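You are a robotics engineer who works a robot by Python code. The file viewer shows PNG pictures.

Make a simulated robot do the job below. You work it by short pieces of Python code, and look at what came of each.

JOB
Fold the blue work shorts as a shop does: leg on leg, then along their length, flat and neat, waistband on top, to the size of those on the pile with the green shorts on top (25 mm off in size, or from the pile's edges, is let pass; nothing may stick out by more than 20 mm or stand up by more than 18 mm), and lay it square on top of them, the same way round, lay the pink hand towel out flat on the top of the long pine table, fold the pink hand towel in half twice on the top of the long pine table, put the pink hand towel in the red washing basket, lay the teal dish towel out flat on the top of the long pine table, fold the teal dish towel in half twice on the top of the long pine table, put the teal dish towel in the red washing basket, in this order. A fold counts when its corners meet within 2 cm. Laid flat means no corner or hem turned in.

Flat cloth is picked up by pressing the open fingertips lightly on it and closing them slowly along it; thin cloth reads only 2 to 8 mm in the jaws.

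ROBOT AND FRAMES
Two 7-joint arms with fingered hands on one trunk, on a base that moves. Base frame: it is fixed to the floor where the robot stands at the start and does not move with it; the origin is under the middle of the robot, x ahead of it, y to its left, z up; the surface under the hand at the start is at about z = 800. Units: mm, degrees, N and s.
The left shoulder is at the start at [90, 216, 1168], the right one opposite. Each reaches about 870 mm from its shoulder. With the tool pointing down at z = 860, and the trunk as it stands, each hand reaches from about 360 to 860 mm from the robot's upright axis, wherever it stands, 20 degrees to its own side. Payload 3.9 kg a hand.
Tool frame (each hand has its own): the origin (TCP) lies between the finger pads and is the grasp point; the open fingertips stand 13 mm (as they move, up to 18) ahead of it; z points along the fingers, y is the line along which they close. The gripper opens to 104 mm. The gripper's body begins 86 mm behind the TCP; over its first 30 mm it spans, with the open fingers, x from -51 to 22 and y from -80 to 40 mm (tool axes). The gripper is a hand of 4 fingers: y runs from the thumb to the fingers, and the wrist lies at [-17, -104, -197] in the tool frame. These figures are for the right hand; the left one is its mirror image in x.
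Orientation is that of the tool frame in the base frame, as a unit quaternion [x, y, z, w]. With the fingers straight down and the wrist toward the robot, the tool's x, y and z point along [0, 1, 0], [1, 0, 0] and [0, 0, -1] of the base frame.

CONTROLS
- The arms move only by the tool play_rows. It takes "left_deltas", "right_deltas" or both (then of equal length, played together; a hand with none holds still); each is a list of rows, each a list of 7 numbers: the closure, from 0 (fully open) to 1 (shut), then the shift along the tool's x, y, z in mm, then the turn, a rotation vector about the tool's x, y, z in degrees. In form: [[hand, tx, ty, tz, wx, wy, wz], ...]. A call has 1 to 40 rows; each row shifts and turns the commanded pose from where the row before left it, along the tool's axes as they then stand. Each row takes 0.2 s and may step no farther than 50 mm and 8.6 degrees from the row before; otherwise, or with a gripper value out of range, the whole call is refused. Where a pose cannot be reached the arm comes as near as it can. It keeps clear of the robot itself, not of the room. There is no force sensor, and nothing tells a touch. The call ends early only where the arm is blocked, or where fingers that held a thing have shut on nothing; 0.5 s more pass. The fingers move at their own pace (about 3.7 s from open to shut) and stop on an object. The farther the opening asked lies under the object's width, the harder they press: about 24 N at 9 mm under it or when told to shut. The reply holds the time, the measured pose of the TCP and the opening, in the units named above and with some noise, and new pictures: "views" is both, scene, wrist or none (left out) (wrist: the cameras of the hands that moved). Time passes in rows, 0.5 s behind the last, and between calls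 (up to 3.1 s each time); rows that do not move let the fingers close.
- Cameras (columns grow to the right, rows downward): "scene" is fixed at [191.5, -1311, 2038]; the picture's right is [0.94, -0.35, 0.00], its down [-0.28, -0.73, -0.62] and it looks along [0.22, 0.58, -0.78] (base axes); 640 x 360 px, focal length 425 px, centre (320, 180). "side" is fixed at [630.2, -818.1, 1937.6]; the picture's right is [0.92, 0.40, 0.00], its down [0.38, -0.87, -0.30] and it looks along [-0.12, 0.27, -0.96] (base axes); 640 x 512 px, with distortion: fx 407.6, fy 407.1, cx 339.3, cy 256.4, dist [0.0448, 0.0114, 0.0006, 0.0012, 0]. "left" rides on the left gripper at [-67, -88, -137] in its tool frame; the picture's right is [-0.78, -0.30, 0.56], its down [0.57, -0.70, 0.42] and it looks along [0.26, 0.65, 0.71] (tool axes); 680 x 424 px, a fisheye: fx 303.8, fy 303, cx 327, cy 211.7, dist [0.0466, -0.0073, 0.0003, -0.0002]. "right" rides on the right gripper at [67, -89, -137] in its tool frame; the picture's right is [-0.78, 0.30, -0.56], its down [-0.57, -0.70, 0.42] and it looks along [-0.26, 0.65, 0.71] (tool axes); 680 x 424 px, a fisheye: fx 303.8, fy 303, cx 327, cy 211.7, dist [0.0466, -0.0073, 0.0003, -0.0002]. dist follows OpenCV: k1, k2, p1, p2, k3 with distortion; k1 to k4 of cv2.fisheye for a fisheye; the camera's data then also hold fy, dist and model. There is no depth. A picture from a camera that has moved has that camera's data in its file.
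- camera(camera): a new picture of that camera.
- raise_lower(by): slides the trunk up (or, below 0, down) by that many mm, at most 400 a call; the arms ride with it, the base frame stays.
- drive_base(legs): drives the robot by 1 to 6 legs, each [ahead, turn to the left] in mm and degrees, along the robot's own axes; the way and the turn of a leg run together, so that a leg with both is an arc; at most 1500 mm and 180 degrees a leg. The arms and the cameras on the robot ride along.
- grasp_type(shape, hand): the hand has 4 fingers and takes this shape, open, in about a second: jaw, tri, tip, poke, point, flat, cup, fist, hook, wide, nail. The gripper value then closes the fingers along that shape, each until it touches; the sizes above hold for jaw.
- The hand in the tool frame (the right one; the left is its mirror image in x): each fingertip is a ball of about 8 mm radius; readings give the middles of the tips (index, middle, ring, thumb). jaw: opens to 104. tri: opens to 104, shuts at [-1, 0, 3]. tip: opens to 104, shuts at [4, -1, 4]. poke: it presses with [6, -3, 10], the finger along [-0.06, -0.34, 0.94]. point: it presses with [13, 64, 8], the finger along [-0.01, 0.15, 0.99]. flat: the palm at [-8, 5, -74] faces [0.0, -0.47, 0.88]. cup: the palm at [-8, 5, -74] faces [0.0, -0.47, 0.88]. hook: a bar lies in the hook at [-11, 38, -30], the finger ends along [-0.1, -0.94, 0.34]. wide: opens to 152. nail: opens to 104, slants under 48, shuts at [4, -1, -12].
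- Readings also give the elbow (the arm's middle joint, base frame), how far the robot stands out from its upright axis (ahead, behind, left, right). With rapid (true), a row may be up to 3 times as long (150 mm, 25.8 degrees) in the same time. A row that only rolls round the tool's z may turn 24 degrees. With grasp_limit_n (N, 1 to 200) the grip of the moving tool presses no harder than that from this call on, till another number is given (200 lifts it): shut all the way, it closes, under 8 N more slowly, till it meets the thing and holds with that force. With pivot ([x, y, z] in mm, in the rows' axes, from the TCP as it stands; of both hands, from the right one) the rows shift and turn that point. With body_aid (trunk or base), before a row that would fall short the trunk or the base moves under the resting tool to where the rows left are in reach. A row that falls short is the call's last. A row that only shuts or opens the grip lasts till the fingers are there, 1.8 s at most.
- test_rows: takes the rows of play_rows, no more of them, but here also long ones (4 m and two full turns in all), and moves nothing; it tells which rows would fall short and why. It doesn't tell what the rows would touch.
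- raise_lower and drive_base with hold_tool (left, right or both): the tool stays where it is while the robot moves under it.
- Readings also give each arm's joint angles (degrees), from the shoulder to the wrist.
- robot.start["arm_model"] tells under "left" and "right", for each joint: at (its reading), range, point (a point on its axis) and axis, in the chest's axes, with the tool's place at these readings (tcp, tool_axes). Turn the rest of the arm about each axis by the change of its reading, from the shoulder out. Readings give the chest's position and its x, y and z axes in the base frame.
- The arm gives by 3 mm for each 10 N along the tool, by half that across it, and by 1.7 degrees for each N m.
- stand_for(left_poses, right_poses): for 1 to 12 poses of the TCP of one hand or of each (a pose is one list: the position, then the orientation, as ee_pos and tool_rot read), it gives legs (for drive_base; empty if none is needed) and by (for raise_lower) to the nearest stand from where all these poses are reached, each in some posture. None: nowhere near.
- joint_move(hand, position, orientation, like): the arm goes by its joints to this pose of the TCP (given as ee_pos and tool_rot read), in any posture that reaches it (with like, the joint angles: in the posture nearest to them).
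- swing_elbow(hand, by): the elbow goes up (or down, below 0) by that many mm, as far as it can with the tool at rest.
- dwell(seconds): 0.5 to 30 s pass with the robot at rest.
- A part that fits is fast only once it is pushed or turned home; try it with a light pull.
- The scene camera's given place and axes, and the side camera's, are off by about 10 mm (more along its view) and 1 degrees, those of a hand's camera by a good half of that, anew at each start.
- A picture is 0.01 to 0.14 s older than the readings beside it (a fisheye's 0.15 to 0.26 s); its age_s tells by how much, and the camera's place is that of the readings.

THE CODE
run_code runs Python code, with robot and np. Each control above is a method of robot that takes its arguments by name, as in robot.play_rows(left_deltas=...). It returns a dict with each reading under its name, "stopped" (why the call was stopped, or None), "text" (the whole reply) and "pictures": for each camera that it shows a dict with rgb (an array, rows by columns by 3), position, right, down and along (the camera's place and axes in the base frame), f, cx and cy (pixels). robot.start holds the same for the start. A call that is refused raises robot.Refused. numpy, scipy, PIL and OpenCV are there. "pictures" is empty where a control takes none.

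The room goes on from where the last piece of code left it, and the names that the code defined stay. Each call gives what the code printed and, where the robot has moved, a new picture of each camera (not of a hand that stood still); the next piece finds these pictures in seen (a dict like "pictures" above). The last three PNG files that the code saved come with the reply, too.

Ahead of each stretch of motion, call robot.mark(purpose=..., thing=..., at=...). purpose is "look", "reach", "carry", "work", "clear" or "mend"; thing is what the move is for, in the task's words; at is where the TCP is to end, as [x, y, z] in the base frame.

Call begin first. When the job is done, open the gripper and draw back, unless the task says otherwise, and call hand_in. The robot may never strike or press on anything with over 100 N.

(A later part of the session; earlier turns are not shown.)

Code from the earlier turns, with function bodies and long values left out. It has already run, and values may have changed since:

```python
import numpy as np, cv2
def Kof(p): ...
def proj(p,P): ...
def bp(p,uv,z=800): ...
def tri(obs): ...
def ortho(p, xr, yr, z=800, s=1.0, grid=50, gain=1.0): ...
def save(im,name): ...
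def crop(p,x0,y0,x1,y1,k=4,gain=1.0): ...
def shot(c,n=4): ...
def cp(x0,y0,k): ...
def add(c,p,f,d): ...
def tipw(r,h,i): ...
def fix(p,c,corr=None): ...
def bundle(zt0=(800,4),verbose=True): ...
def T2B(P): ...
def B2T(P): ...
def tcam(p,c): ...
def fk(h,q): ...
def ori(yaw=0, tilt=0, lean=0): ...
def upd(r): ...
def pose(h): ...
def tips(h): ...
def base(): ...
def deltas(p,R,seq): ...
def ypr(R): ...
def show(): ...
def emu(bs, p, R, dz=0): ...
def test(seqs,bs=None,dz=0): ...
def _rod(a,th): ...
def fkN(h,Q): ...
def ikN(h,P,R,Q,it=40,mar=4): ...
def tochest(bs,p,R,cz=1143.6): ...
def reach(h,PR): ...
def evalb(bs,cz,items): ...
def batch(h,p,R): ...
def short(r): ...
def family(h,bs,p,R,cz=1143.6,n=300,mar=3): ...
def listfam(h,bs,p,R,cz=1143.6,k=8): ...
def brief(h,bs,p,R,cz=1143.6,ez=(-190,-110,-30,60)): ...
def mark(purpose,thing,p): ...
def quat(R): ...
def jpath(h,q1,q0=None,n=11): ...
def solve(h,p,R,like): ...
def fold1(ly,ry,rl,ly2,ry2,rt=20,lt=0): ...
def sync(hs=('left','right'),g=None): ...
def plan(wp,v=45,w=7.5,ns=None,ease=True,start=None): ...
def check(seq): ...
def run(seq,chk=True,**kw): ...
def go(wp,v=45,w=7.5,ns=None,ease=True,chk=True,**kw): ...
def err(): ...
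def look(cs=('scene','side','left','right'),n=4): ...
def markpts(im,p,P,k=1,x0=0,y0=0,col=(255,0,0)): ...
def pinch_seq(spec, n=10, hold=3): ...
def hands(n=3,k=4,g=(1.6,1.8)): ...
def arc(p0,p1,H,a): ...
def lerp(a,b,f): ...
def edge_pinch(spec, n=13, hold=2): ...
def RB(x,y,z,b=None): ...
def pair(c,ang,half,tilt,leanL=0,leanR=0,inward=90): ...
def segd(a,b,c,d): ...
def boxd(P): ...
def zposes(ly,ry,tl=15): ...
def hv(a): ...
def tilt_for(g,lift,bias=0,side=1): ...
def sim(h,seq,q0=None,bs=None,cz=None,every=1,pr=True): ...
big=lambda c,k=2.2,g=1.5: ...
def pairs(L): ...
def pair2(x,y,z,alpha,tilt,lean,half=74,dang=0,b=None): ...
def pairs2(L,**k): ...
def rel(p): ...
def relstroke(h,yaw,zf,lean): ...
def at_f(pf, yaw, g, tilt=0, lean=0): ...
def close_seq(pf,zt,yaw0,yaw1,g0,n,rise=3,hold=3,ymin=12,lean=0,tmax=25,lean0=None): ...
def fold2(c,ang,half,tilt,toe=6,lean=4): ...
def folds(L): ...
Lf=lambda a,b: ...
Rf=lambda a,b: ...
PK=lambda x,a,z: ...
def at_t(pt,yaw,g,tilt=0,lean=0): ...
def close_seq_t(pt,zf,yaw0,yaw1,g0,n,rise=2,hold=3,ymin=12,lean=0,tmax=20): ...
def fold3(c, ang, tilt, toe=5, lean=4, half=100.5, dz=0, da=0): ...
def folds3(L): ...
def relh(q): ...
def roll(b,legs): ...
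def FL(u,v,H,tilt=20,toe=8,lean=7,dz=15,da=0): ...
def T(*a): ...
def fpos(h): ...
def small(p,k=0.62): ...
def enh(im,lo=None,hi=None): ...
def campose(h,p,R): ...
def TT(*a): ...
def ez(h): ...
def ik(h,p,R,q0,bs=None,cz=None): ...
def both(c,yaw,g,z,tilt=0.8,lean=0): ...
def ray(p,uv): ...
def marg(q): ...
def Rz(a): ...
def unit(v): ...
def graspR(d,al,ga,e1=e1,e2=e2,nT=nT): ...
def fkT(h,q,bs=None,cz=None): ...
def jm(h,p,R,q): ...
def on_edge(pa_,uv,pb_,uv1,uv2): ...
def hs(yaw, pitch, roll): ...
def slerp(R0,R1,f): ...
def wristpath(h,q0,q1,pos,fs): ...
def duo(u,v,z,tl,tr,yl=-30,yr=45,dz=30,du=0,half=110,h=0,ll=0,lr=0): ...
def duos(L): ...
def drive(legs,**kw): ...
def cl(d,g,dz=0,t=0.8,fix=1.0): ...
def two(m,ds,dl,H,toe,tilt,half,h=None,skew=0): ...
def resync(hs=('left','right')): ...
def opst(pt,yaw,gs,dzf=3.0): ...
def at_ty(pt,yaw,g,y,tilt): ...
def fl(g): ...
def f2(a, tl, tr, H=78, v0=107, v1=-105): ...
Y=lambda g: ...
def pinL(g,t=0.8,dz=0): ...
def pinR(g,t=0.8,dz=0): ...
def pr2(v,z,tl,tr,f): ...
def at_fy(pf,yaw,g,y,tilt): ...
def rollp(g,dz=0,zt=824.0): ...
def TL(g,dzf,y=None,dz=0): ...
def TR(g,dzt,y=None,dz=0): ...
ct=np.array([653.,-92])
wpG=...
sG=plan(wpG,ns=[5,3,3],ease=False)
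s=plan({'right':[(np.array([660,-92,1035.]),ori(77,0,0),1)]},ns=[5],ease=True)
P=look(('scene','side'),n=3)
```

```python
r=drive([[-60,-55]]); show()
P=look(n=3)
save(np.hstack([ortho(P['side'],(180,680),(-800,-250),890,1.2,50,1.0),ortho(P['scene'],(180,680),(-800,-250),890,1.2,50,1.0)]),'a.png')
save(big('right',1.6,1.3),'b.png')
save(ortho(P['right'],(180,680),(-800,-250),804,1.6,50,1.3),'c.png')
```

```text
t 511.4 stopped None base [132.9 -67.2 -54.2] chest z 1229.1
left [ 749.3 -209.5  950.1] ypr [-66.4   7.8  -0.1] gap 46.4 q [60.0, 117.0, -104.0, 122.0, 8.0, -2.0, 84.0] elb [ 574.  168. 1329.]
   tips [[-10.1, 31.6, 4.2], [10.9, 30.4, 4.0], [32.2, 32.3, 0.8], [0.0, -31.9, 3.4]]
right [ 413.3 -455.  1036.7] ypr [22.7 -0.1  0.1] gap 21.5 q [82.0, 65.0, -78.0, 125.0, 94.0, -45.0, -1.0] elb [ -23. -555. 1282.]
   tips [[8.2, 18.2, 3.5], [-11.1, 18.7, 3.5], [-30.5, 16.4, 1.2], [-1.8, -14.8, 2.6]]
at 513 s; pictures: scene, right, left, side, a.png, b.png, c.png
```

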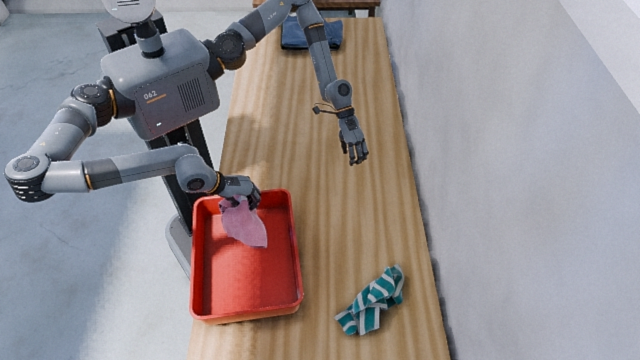

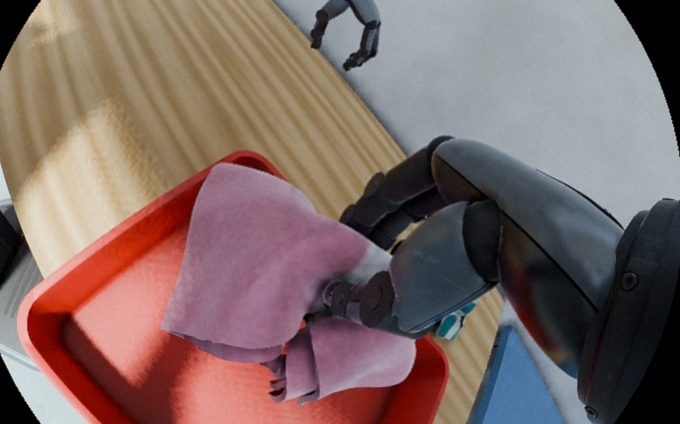

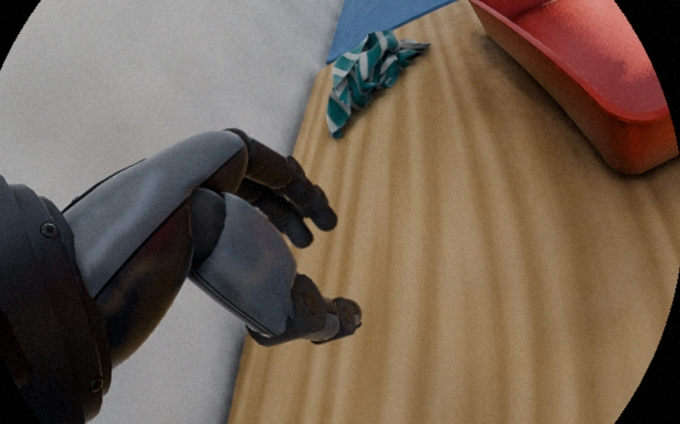

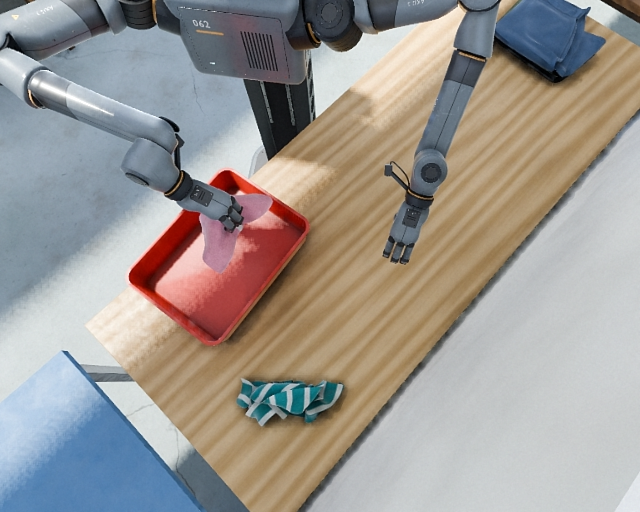

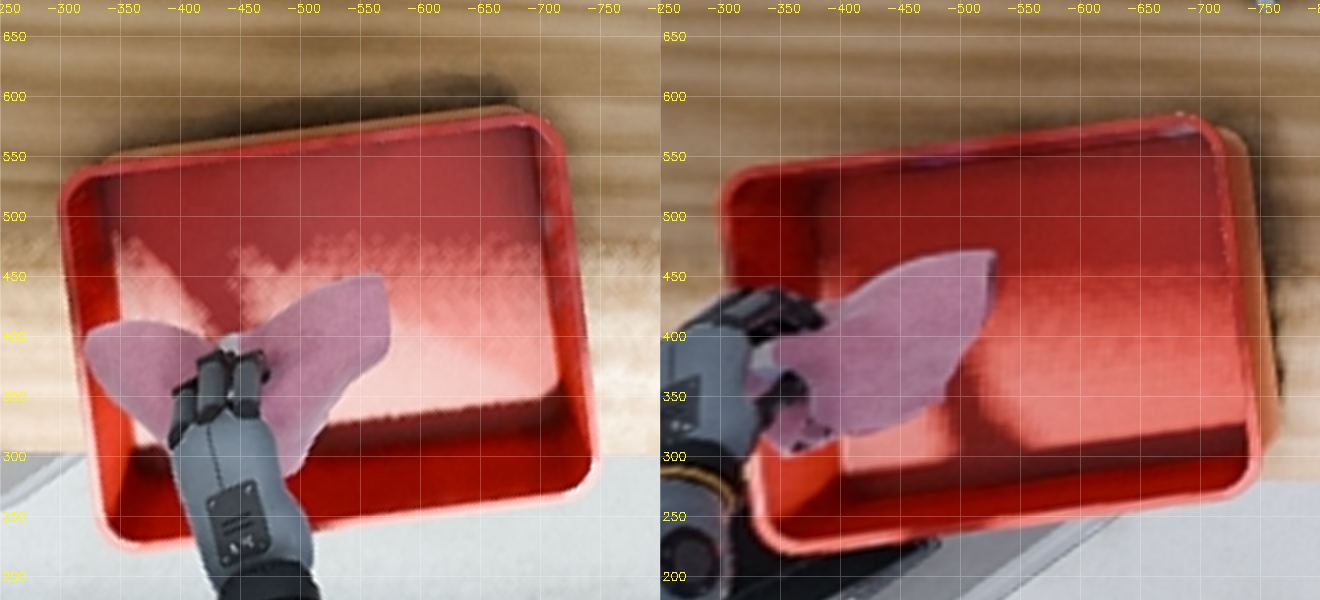

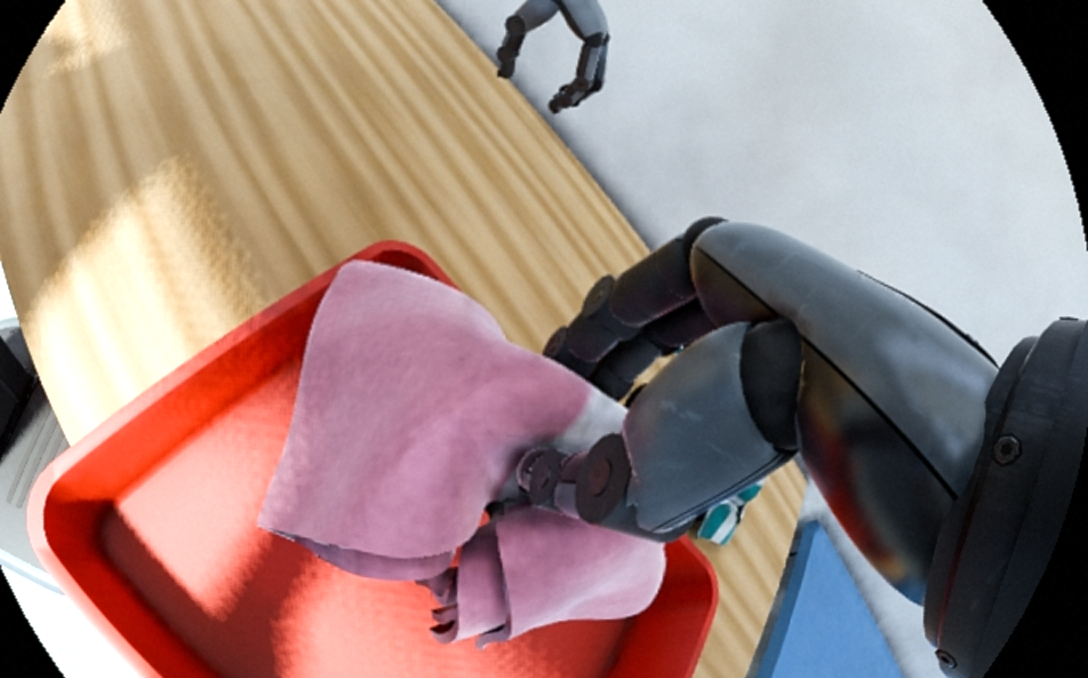

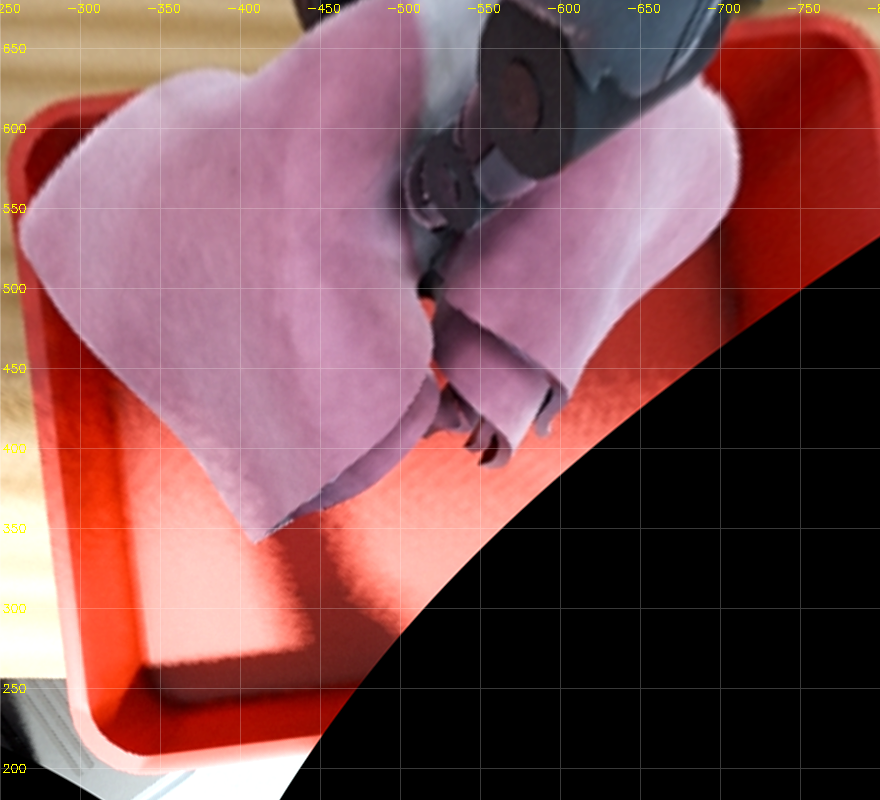

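```python
cb=np.array([403.,-523,0]); e1=hv(97); e2=hv(7)
sg=1 if ori(7,0,20)[2,0]>0 else -1
print('lean sign',sg,ori(7,0,20*sg).round(2))
def BK(s,f,z,ln,g=1,t=0): return (cb+e1*s+e2*f+[0,0,z],ori(7,t,ln*sg),g)
wp={'right':[BK(-45,-12,1005,16),BK(-75,-20,952,25),BK(-50,-10,925,25),BK(-15,0,895,25)]}
s=plan(wp,ns=[4,3,2,3],ease=False)
o=sim('right',s['right'],every=2)
check(s)
```

```text
lean sign 1 [[-0.1  1.  -0. ]
 [ 0.9  0.1  0.3]
 [ 0.3  0.  -0.9]]
0 [ 409. -492. 1031.] e 0.0 [80, 66, -76, 119, 101, -45, -6] el [ -30. -554. 1277.] wr [ 319. -555. 1225.] box 374.0
2 [ 399. -550. 1015.] e 0.0 [76, 66, -74, 107, 112, -48, -13] el [ -33. -555. 1263.] wr [ 306. -627. 1203.] box 430.0
4 [ 395. -584.  990.] e 0.0 [73, 62, -73, 96, 119, -52, -19] el [ -23. -557. 1242.] wr [ 301. -676. 1170.] box 471.0
6 [ 392. -600.  952.] e 0.0 [68, 56, -71, 84, 125, -57, -27] el [  -3. -557. 1213.] wr [ 301. -710. 1123.] box 503.0
8 [ 399. -574.  925.] e 0.0 [67, 55, -73, 87, 123, -52, -25] el [  -2. -555. 1204.] wr [ 307. -684. 1096.] box 482.0
10 [ 403. -549.  904.] e 0.0 [66, 55, -75, 91, 120, -47, -23] el [  -1. -554. 1196.] wr [ 312. -660. 1075.] box 462.0
11 [ 405. -538.  895.] e 0.0 [65, 55, -77, 92, 119, -45, -21] el [  -1. -554. 1194.] wr [ 313. -648. 1066.] box 452.0
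at 513 s; pictures: scene, side
```

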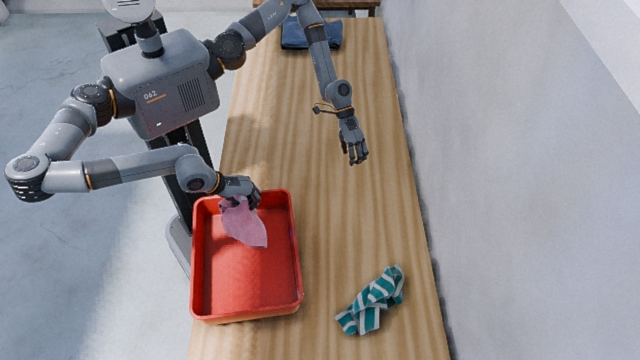

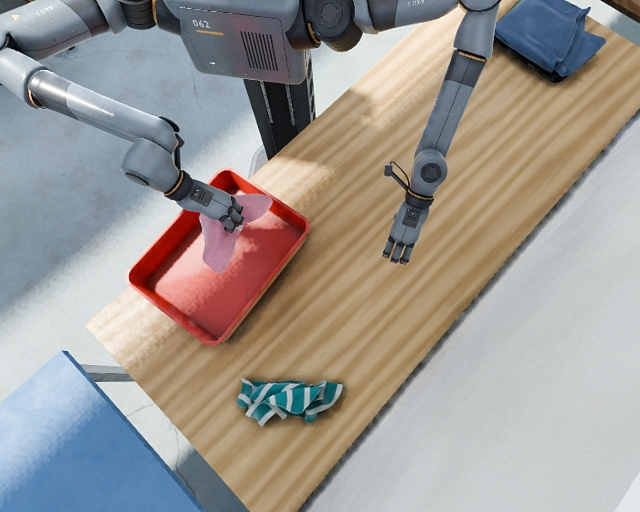

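```python
mark('carry','pink hand towel',BK(20,14,828,0)[0])
r=run(s); err()
P=look(n=3)
save(np.hstack([crop(P['side'],120,160,320,350,3.5,1.1),crop(P['scene'],160,140,360,330,3.5,1.1)]),'a.png')
save(big('right',1.6,1.3),'b.png')
```

```text
left cmd [ 750.6 -206.8  950. ] g 0.55 err [-1.7 -2.8  0.6] rot [ 0.2 -0.1  0.2] gap 46.4 
    tipsT [[752.4, -242.8, 950.7], [771.2, -233.3, 950.8], [791.3, -226.0, 954.2], [736.4, -181.0, 942.9]] 
    tool [[-10.1, 31.6, 4.2], [10.9, 30.4, 4.0], [32.2, 32.3, 0.8], [0.0, -31.9, 3.4]]
right cmd [ 404.8 -537.9  895. ] g 1.00 err [-3.5 -0.3  2.2] rot [0.2 0.  0. ] gap 21.2 
    tipsT [[418.2, -527.1, 897.4], [420.9, -544.4, 889.3], [420.8, -563.1, 883.1], [386.6, -540.6, 894.1]] 
    tool [[8.2, 18.2, 3.5], [-11.1, 18.7, 3.5], [-30.5, 16.4, 1.2], [-1.8, -14.8, 2.6]]
at 516 s; pictures: scene, right, side, a.png, b.png
```

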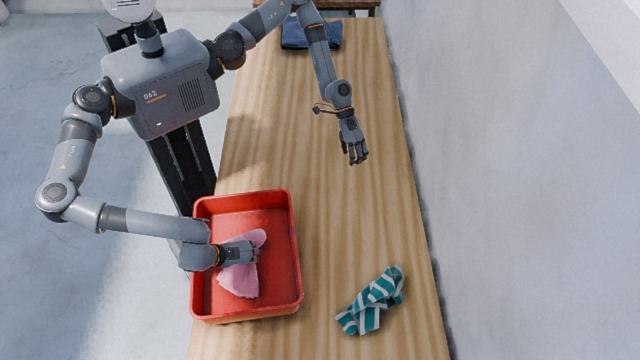

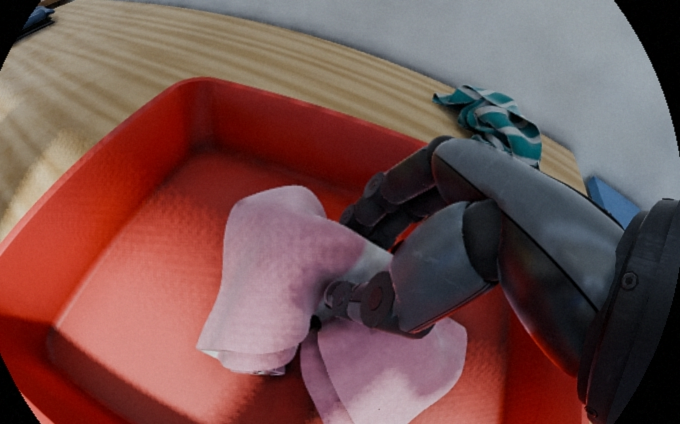

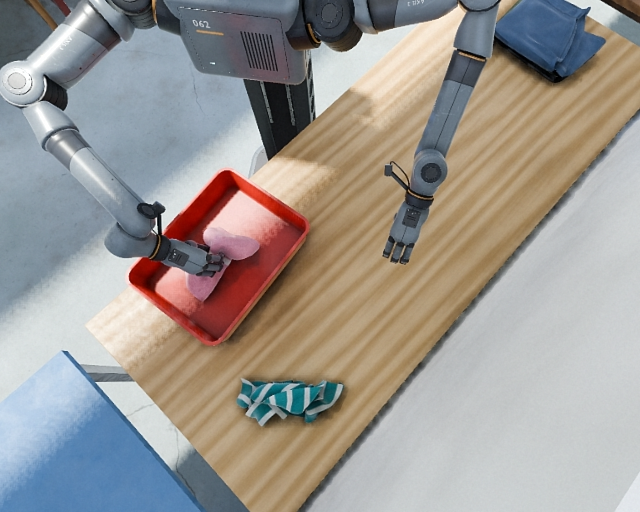

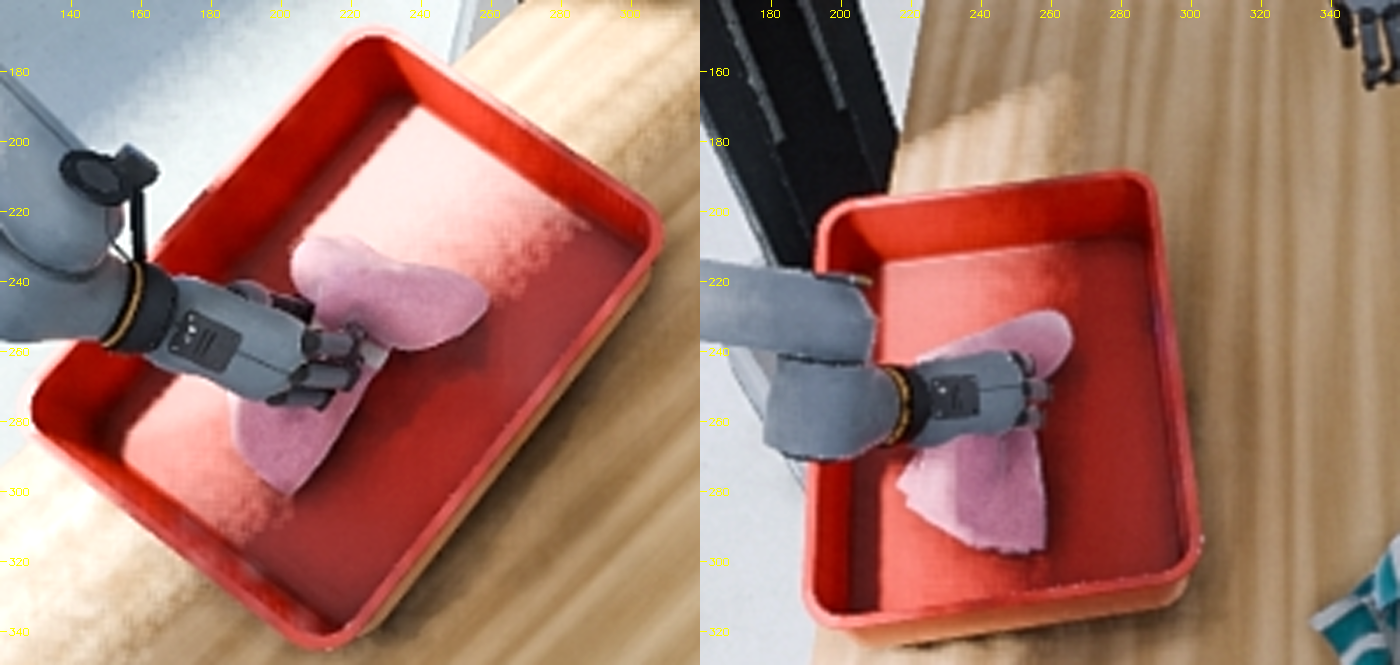

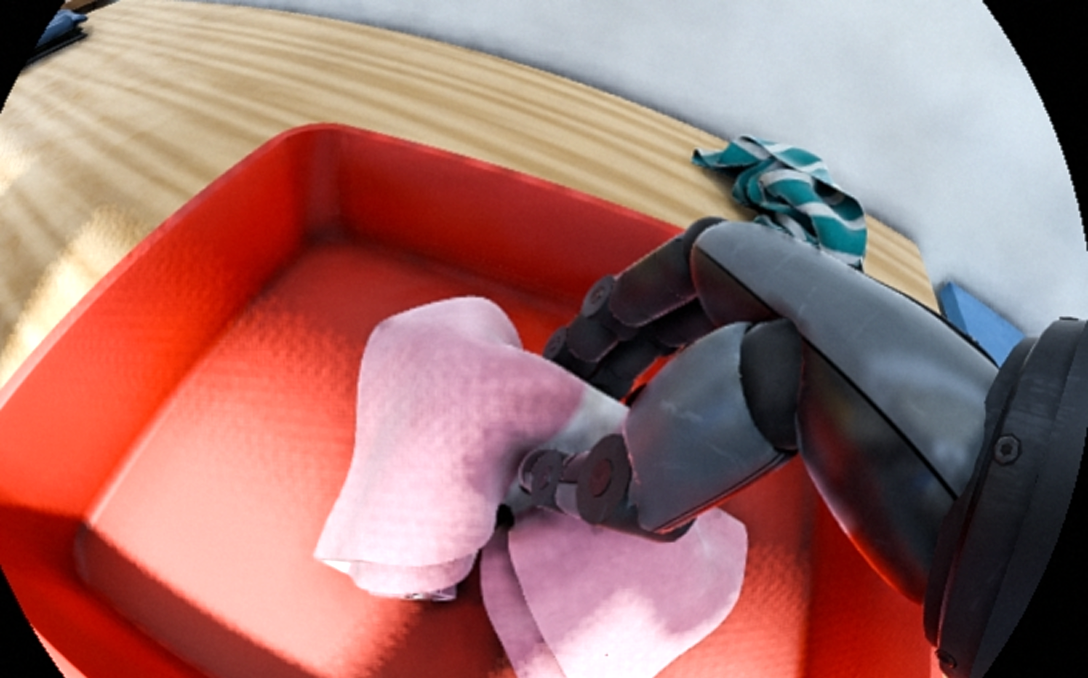

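```python
wp={'right':[BK(-35,0,912,22),BK(-62,4,905,16),BK(-72,8,886,12)]}
s=plan(wp,ns=[2,2,2],ease=False)
r=run(s); err()
P=look(n=3)
save(np.hstack([crop(P['side'],120,160,320,350,3.5,1.1),crop(P['scene'],160,140,360,330,3.5,1.1)]),'a.png')
save(big('right',1.6,1.1),'b.png')
```

```text
left cmd [ 750.6 -206.8  950. ] g 0.55 err [-1.7 -2.8  0.6] rot [ 0.2 -0.1  0.2] gap 46.4 
    tipsT [[752.5, -242.9, 950.7], [771.2, -233.3, 950.8], [791.3, -226.1, 954.2], [736.4, -181.1, 942.9]] 
    tool [[-10.1, 31.6, 4.2], [10.9, 30.4, 4.0], [32.2, 32.3, 0.8], [0.0, -31.9, 3.4]]
right cmd [ 419.7 -593.5  886. ] g 1.00 err [-3.4 -0.3  3. ] rot [ 0.2  0.1 -0.2] gap 21.2 
    tipsT [[433.2, -582.8, 887.2], [436.1, -601.5, 883.2], [436.2, -621.1, 881.4], [401.8, -596.9, 886.1]] 
    tool [[8.2, 18.2, 3.5], [-11.1, 18.7, 3.5], [-30.5, 16.4, 1.2], [-1.8, -14.8, 2.6]]
at 518 s; pictures: scene, right, side, a.png, b.png
```

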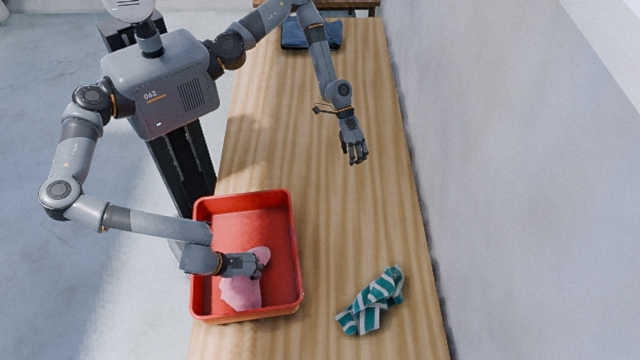

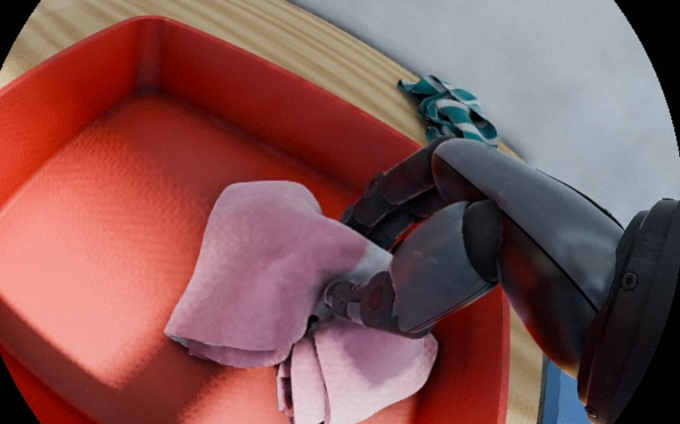

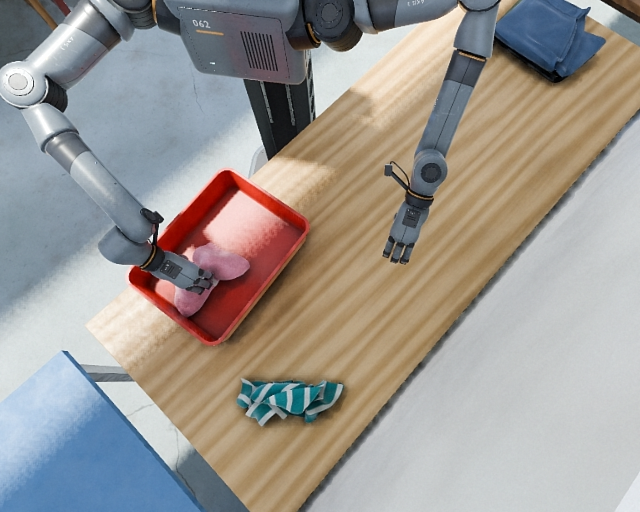

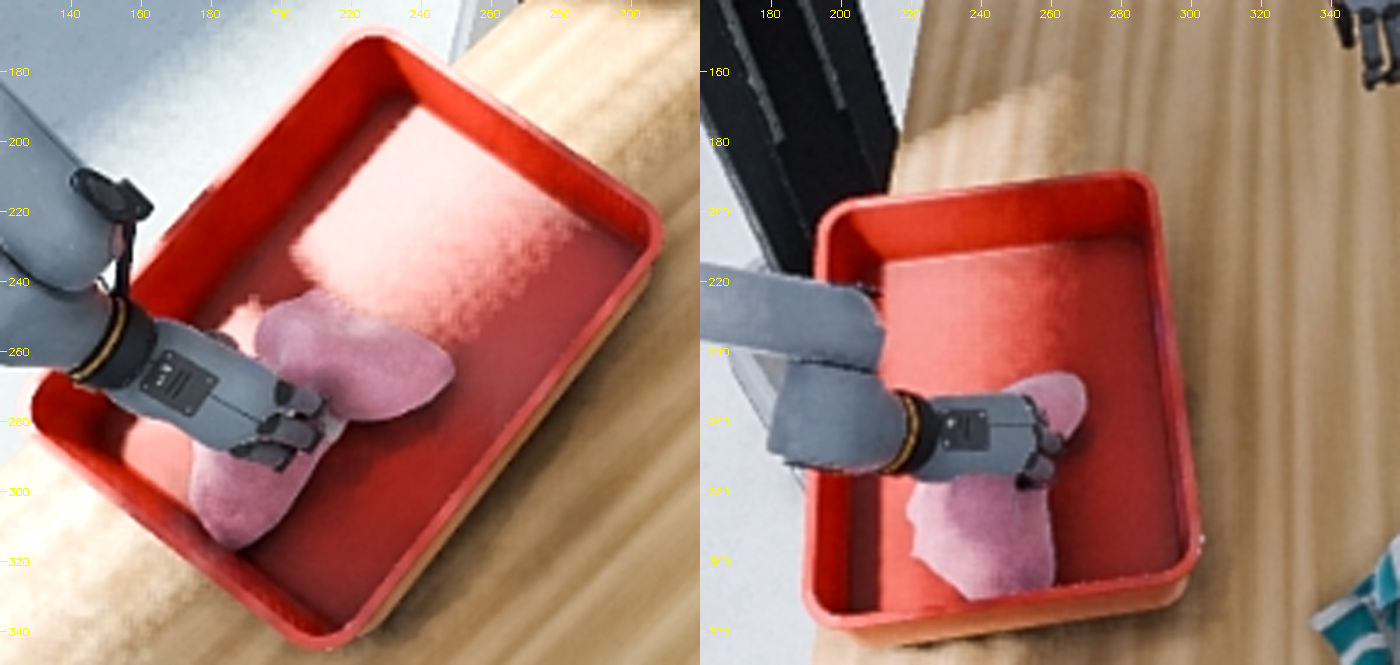

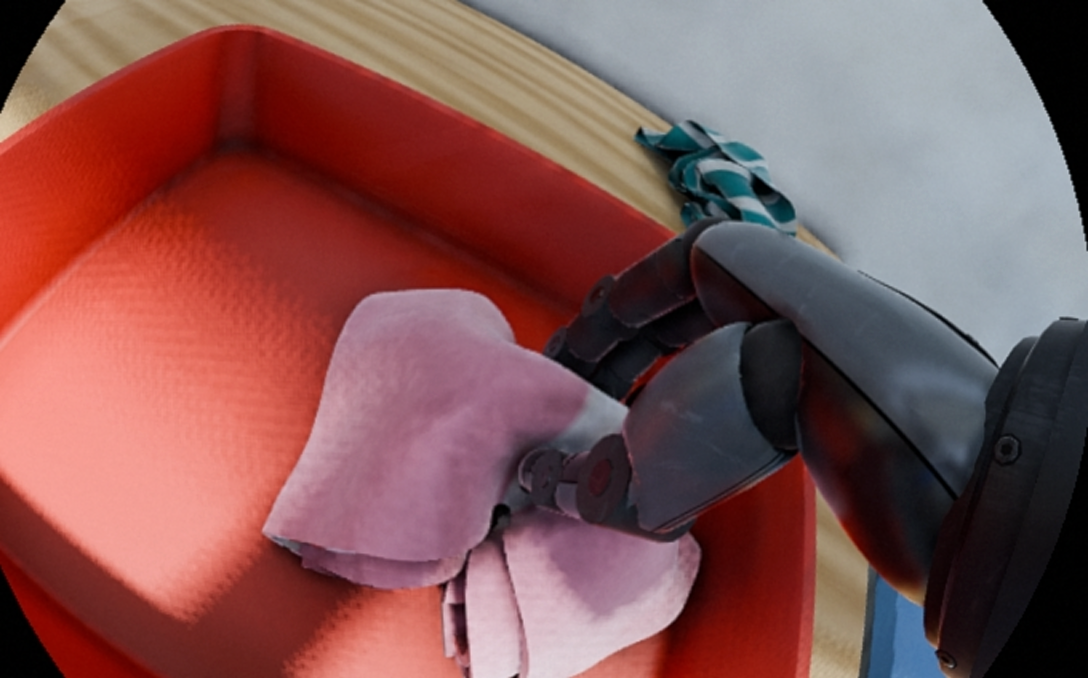

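```python
P=look(n=8)
save(crop(P['right'],140,160,460,424,3.6,1.25),'b.png')
save(np.hstack([crop(P['side'],165,230,260,325,7,1.2),crop(P['scene'],195,225,290,320,7,1.2)]),'a.png')
save(np.hstack([ortho(P['side'],(250,580),(-760,-420),806,2,50,1.1),ortho(P['right'],(250,580),(-760,-420),806,2,50,1.1)]),'c.png')
```

```text
at 518 s; pictures: b.png, a.png, c.png
```

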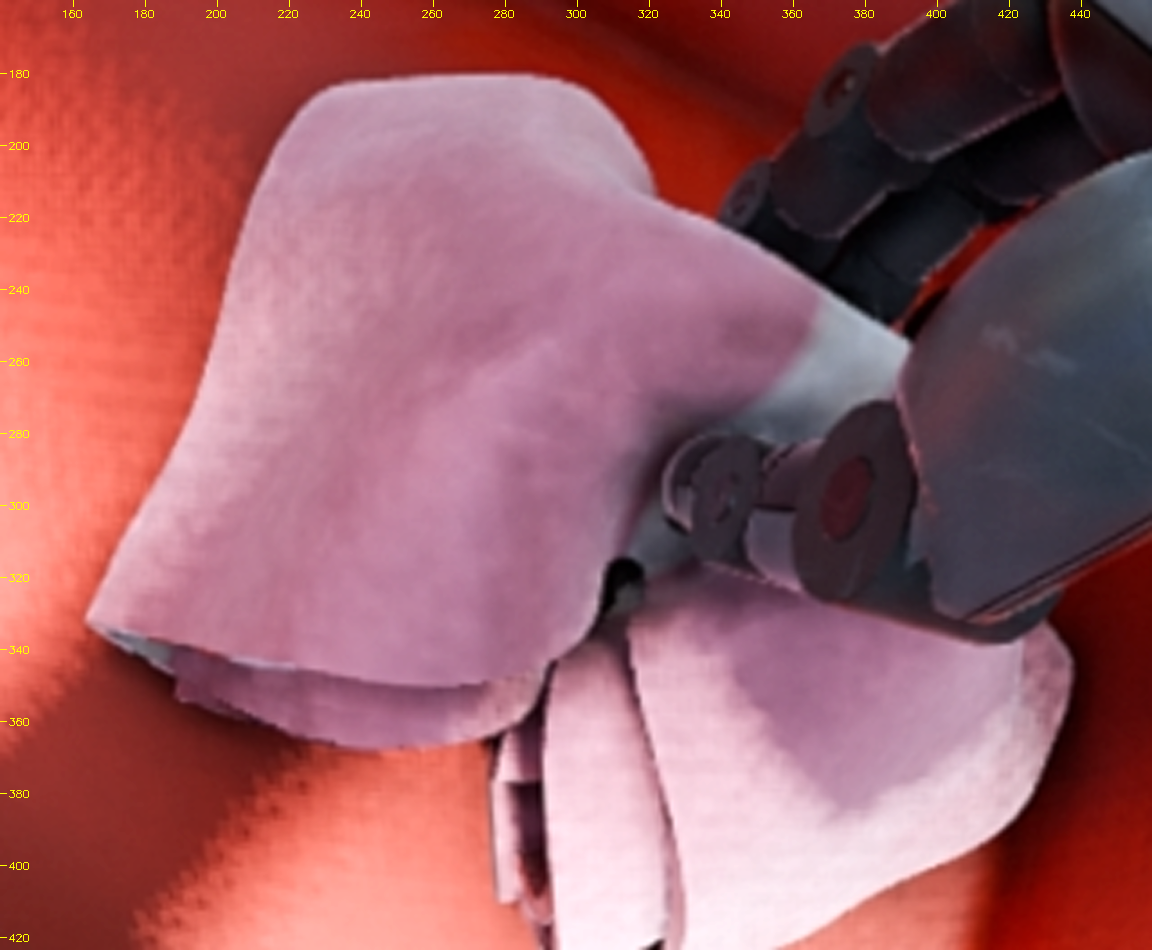

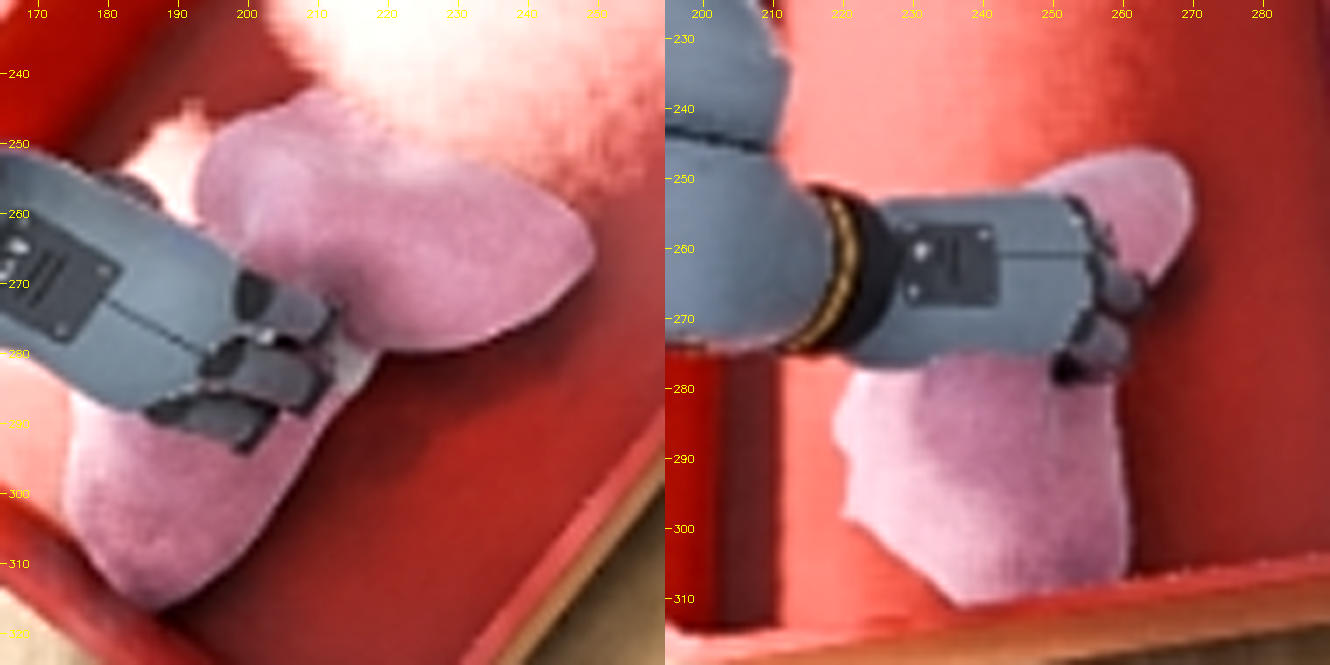

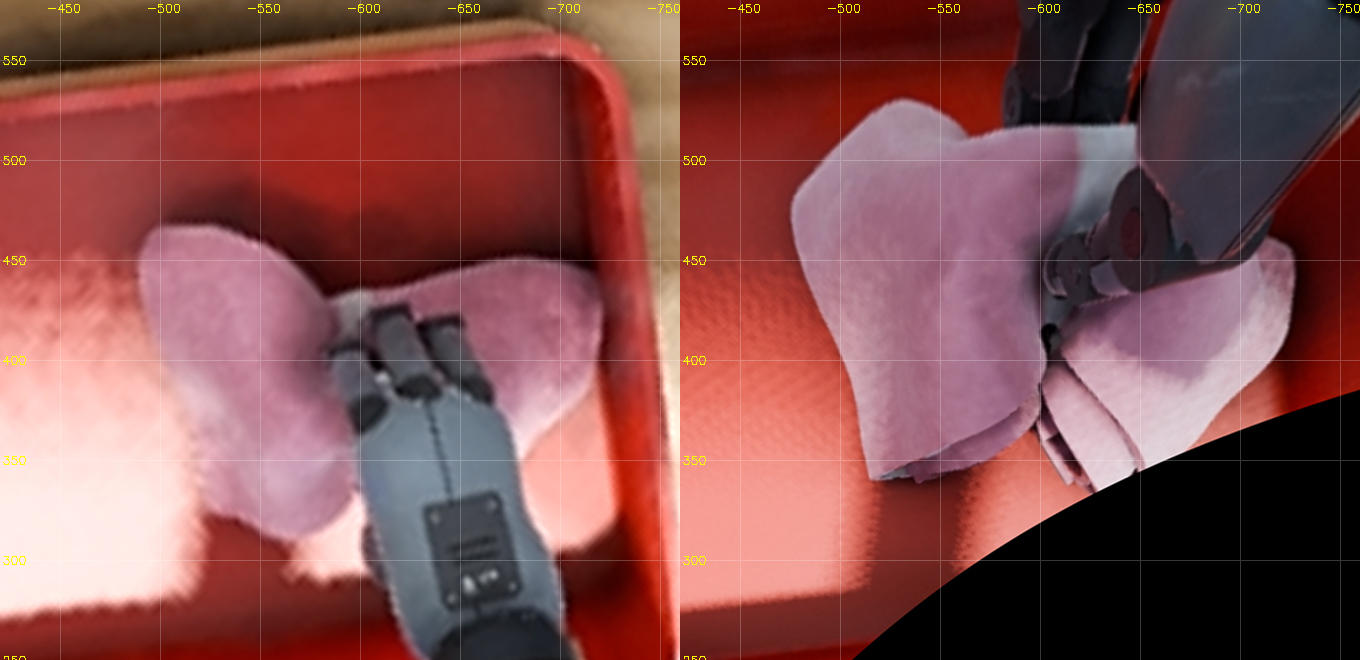

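```python
wp={'right':[BK(-55,-2,908,14),BK(-20,-22,916,14),BK(10,-38,914,12),BK(2,-12,888,8),BK(-6,14,864,3)]}
s=plan(wp,ns=[2,2,2,3,3],ease=False)
r=run(s); err()
P=look(n=4)
save(np.hstack([crop(P['side'],120,160,320,350,3.5,1.1),crop(P['scene'],160,140,360,330,3.5,1.1)]),'a.png')
save(big('right',1.6,1.1),'b.png')
```

```text
left cmd [ 750.6 -206.8  950. ] g 0.55 err [-1.6 -2.7  0.5] rot [ 0.2 -0.1  0.2] gap 46.4 
    tipsT [[752.5, -242.8, 950.6], [771.3, -233.2, 950.7], [791.4, -226.0, 954.1], [736.5, -181.0, 942.8]] 
    tool [[-10.1, 31.6, 4.2], [10.9, 30.4, 4.0], [32.2, 32.3, 0.8], [0.0, -31.9, 3.4]]
right cmd [ 417.6 -527.2  864. ] g 1.00 err [-4.1 -0.5  1.8] rot [0.4 0.2 0. ] gap 21.2 
    tipsT [[430.1, -517.4, 863.1], [433.3, -536.3, 861.6], [433.4, -555.9, 862.8], [399.0, -531.2, 863.2]] 
    tool [[8.1, 17.8, 3.1], [-11.1, 18.7, 3.5], [-30.5, 16.4, 1.2], [-1.8, -14.8, 2.6]]
at 521 s; pictures: scene, right, side, a.png, b.png
```

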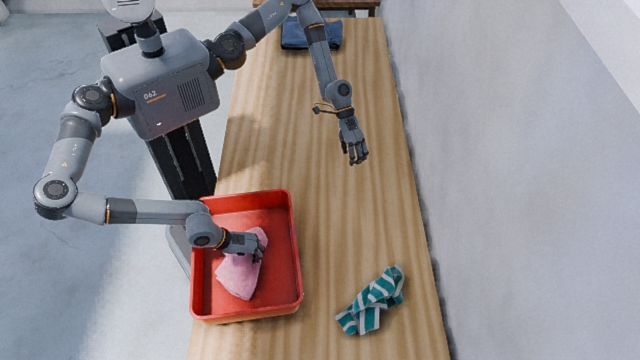

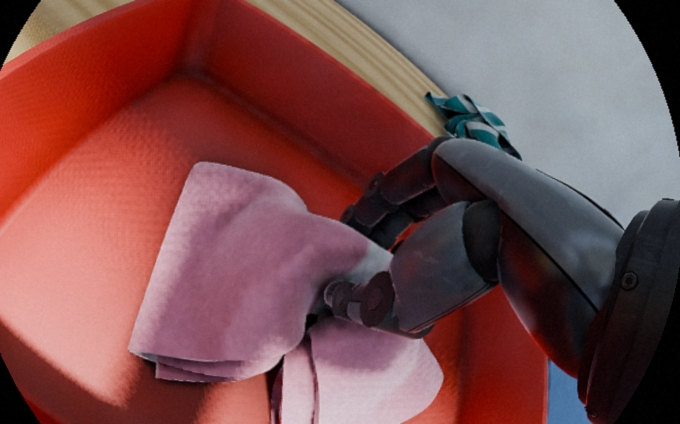

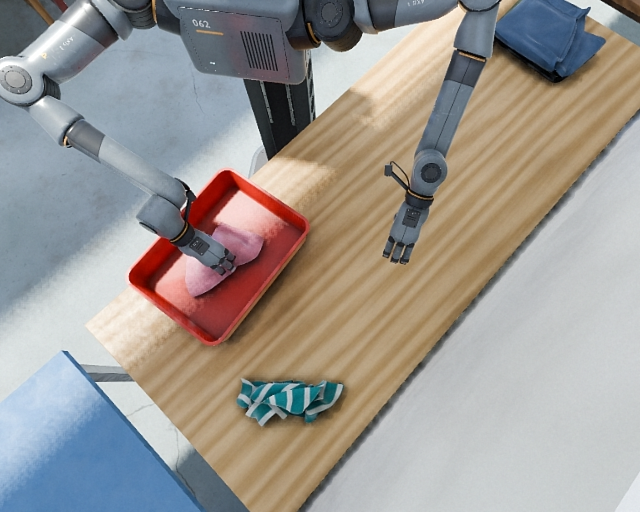

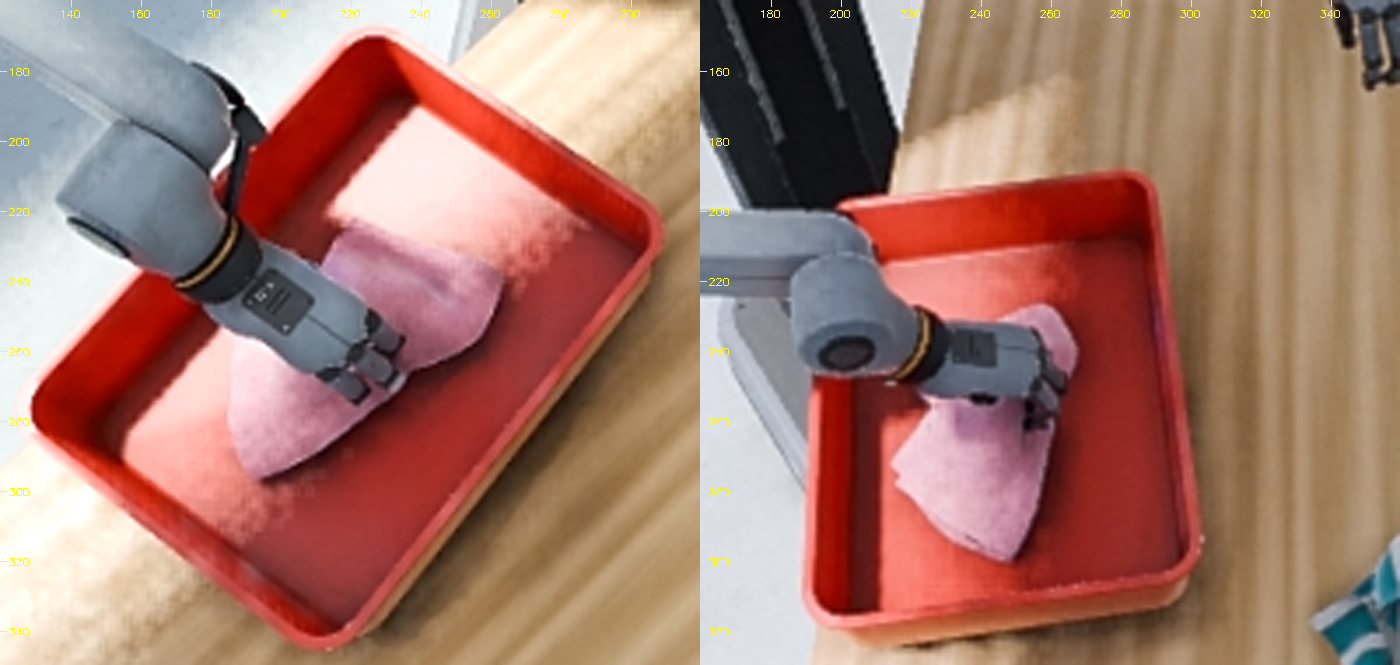

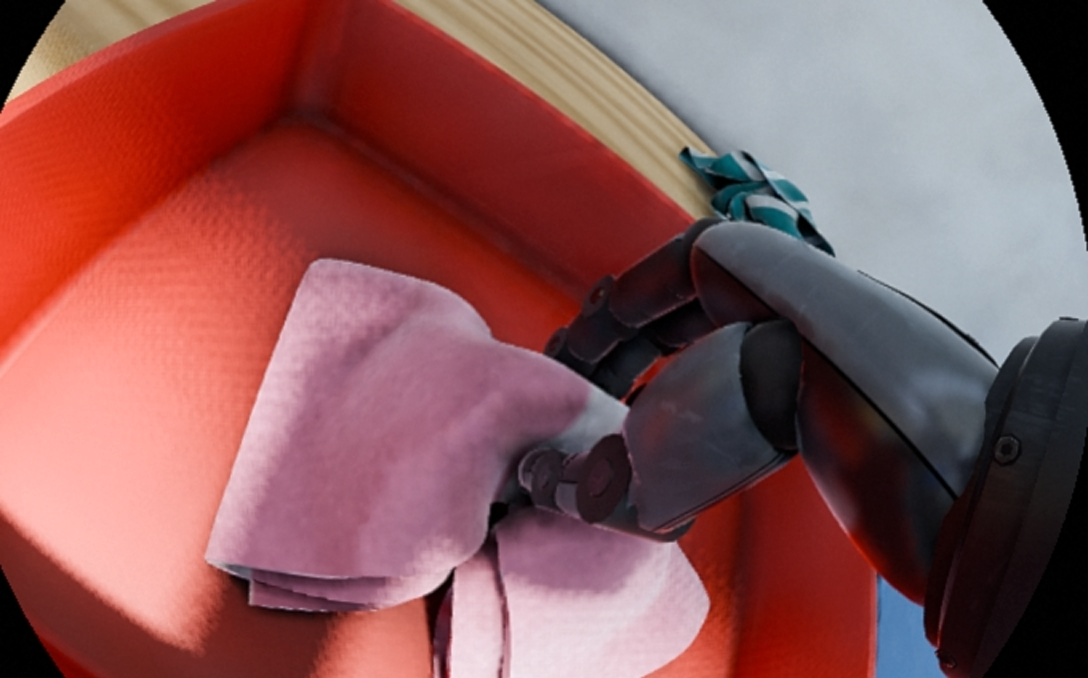

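```python
wp={'right':[BK(-8,8,848,1),BK(-8,-8,836,0),BK(-8,-16,830,0,1,0.8)]}
s=plan(wp,ns=[2,2,2],ease=False)
r=run(s); err()
P=look(n=4)
save(np.hstack([crop(P['side'],120,160,320,350,3.5,1.1),crop(P['scene'],160,140,360,330,3.5,1.1)]),'a.png')
save(big('right',1.6,1.1),'b.png')
```

```text
left cmd [ 750.6 -206.8  950. ] g 0.55 err [-1.7 -1.8  0.7] rot [ 0.2 -0.1  0.2] gap 46.4 
    tipsT [[752.4, -241.8, 950.8], [771.2, -232.3, 950.9], [791.3, -225.1, 954.3], [736.4, -180.1, 943.0]] 
    tool [[-10.1, 31.6, 4.2], [10.9, 30.4, 4.0], [32.2, 32.3, 0.8], [0.0, -31.9, 3.4]]
right cmd [ 388.1 -532.9  830. ] g 1.00 err [-1.5 -0.   7.3] rot [-0.5 -0.  -0.3] gap 21.5 
    tipsT [[403.3, -522.6, 834.6], [406.6, -541.5, 834.2], [406.7, -561.1, 836.5], [372.2, -536.6, 834.4]] 
    tool [[8.1, 17.8, 3.1], [-11.1, 18.7, 3.5], [-30.5, 16.4, 1.2], [-1.8, -14.8, 2.6]]
at 522 s; pictures: scene, right, side, a.png, b.png
```

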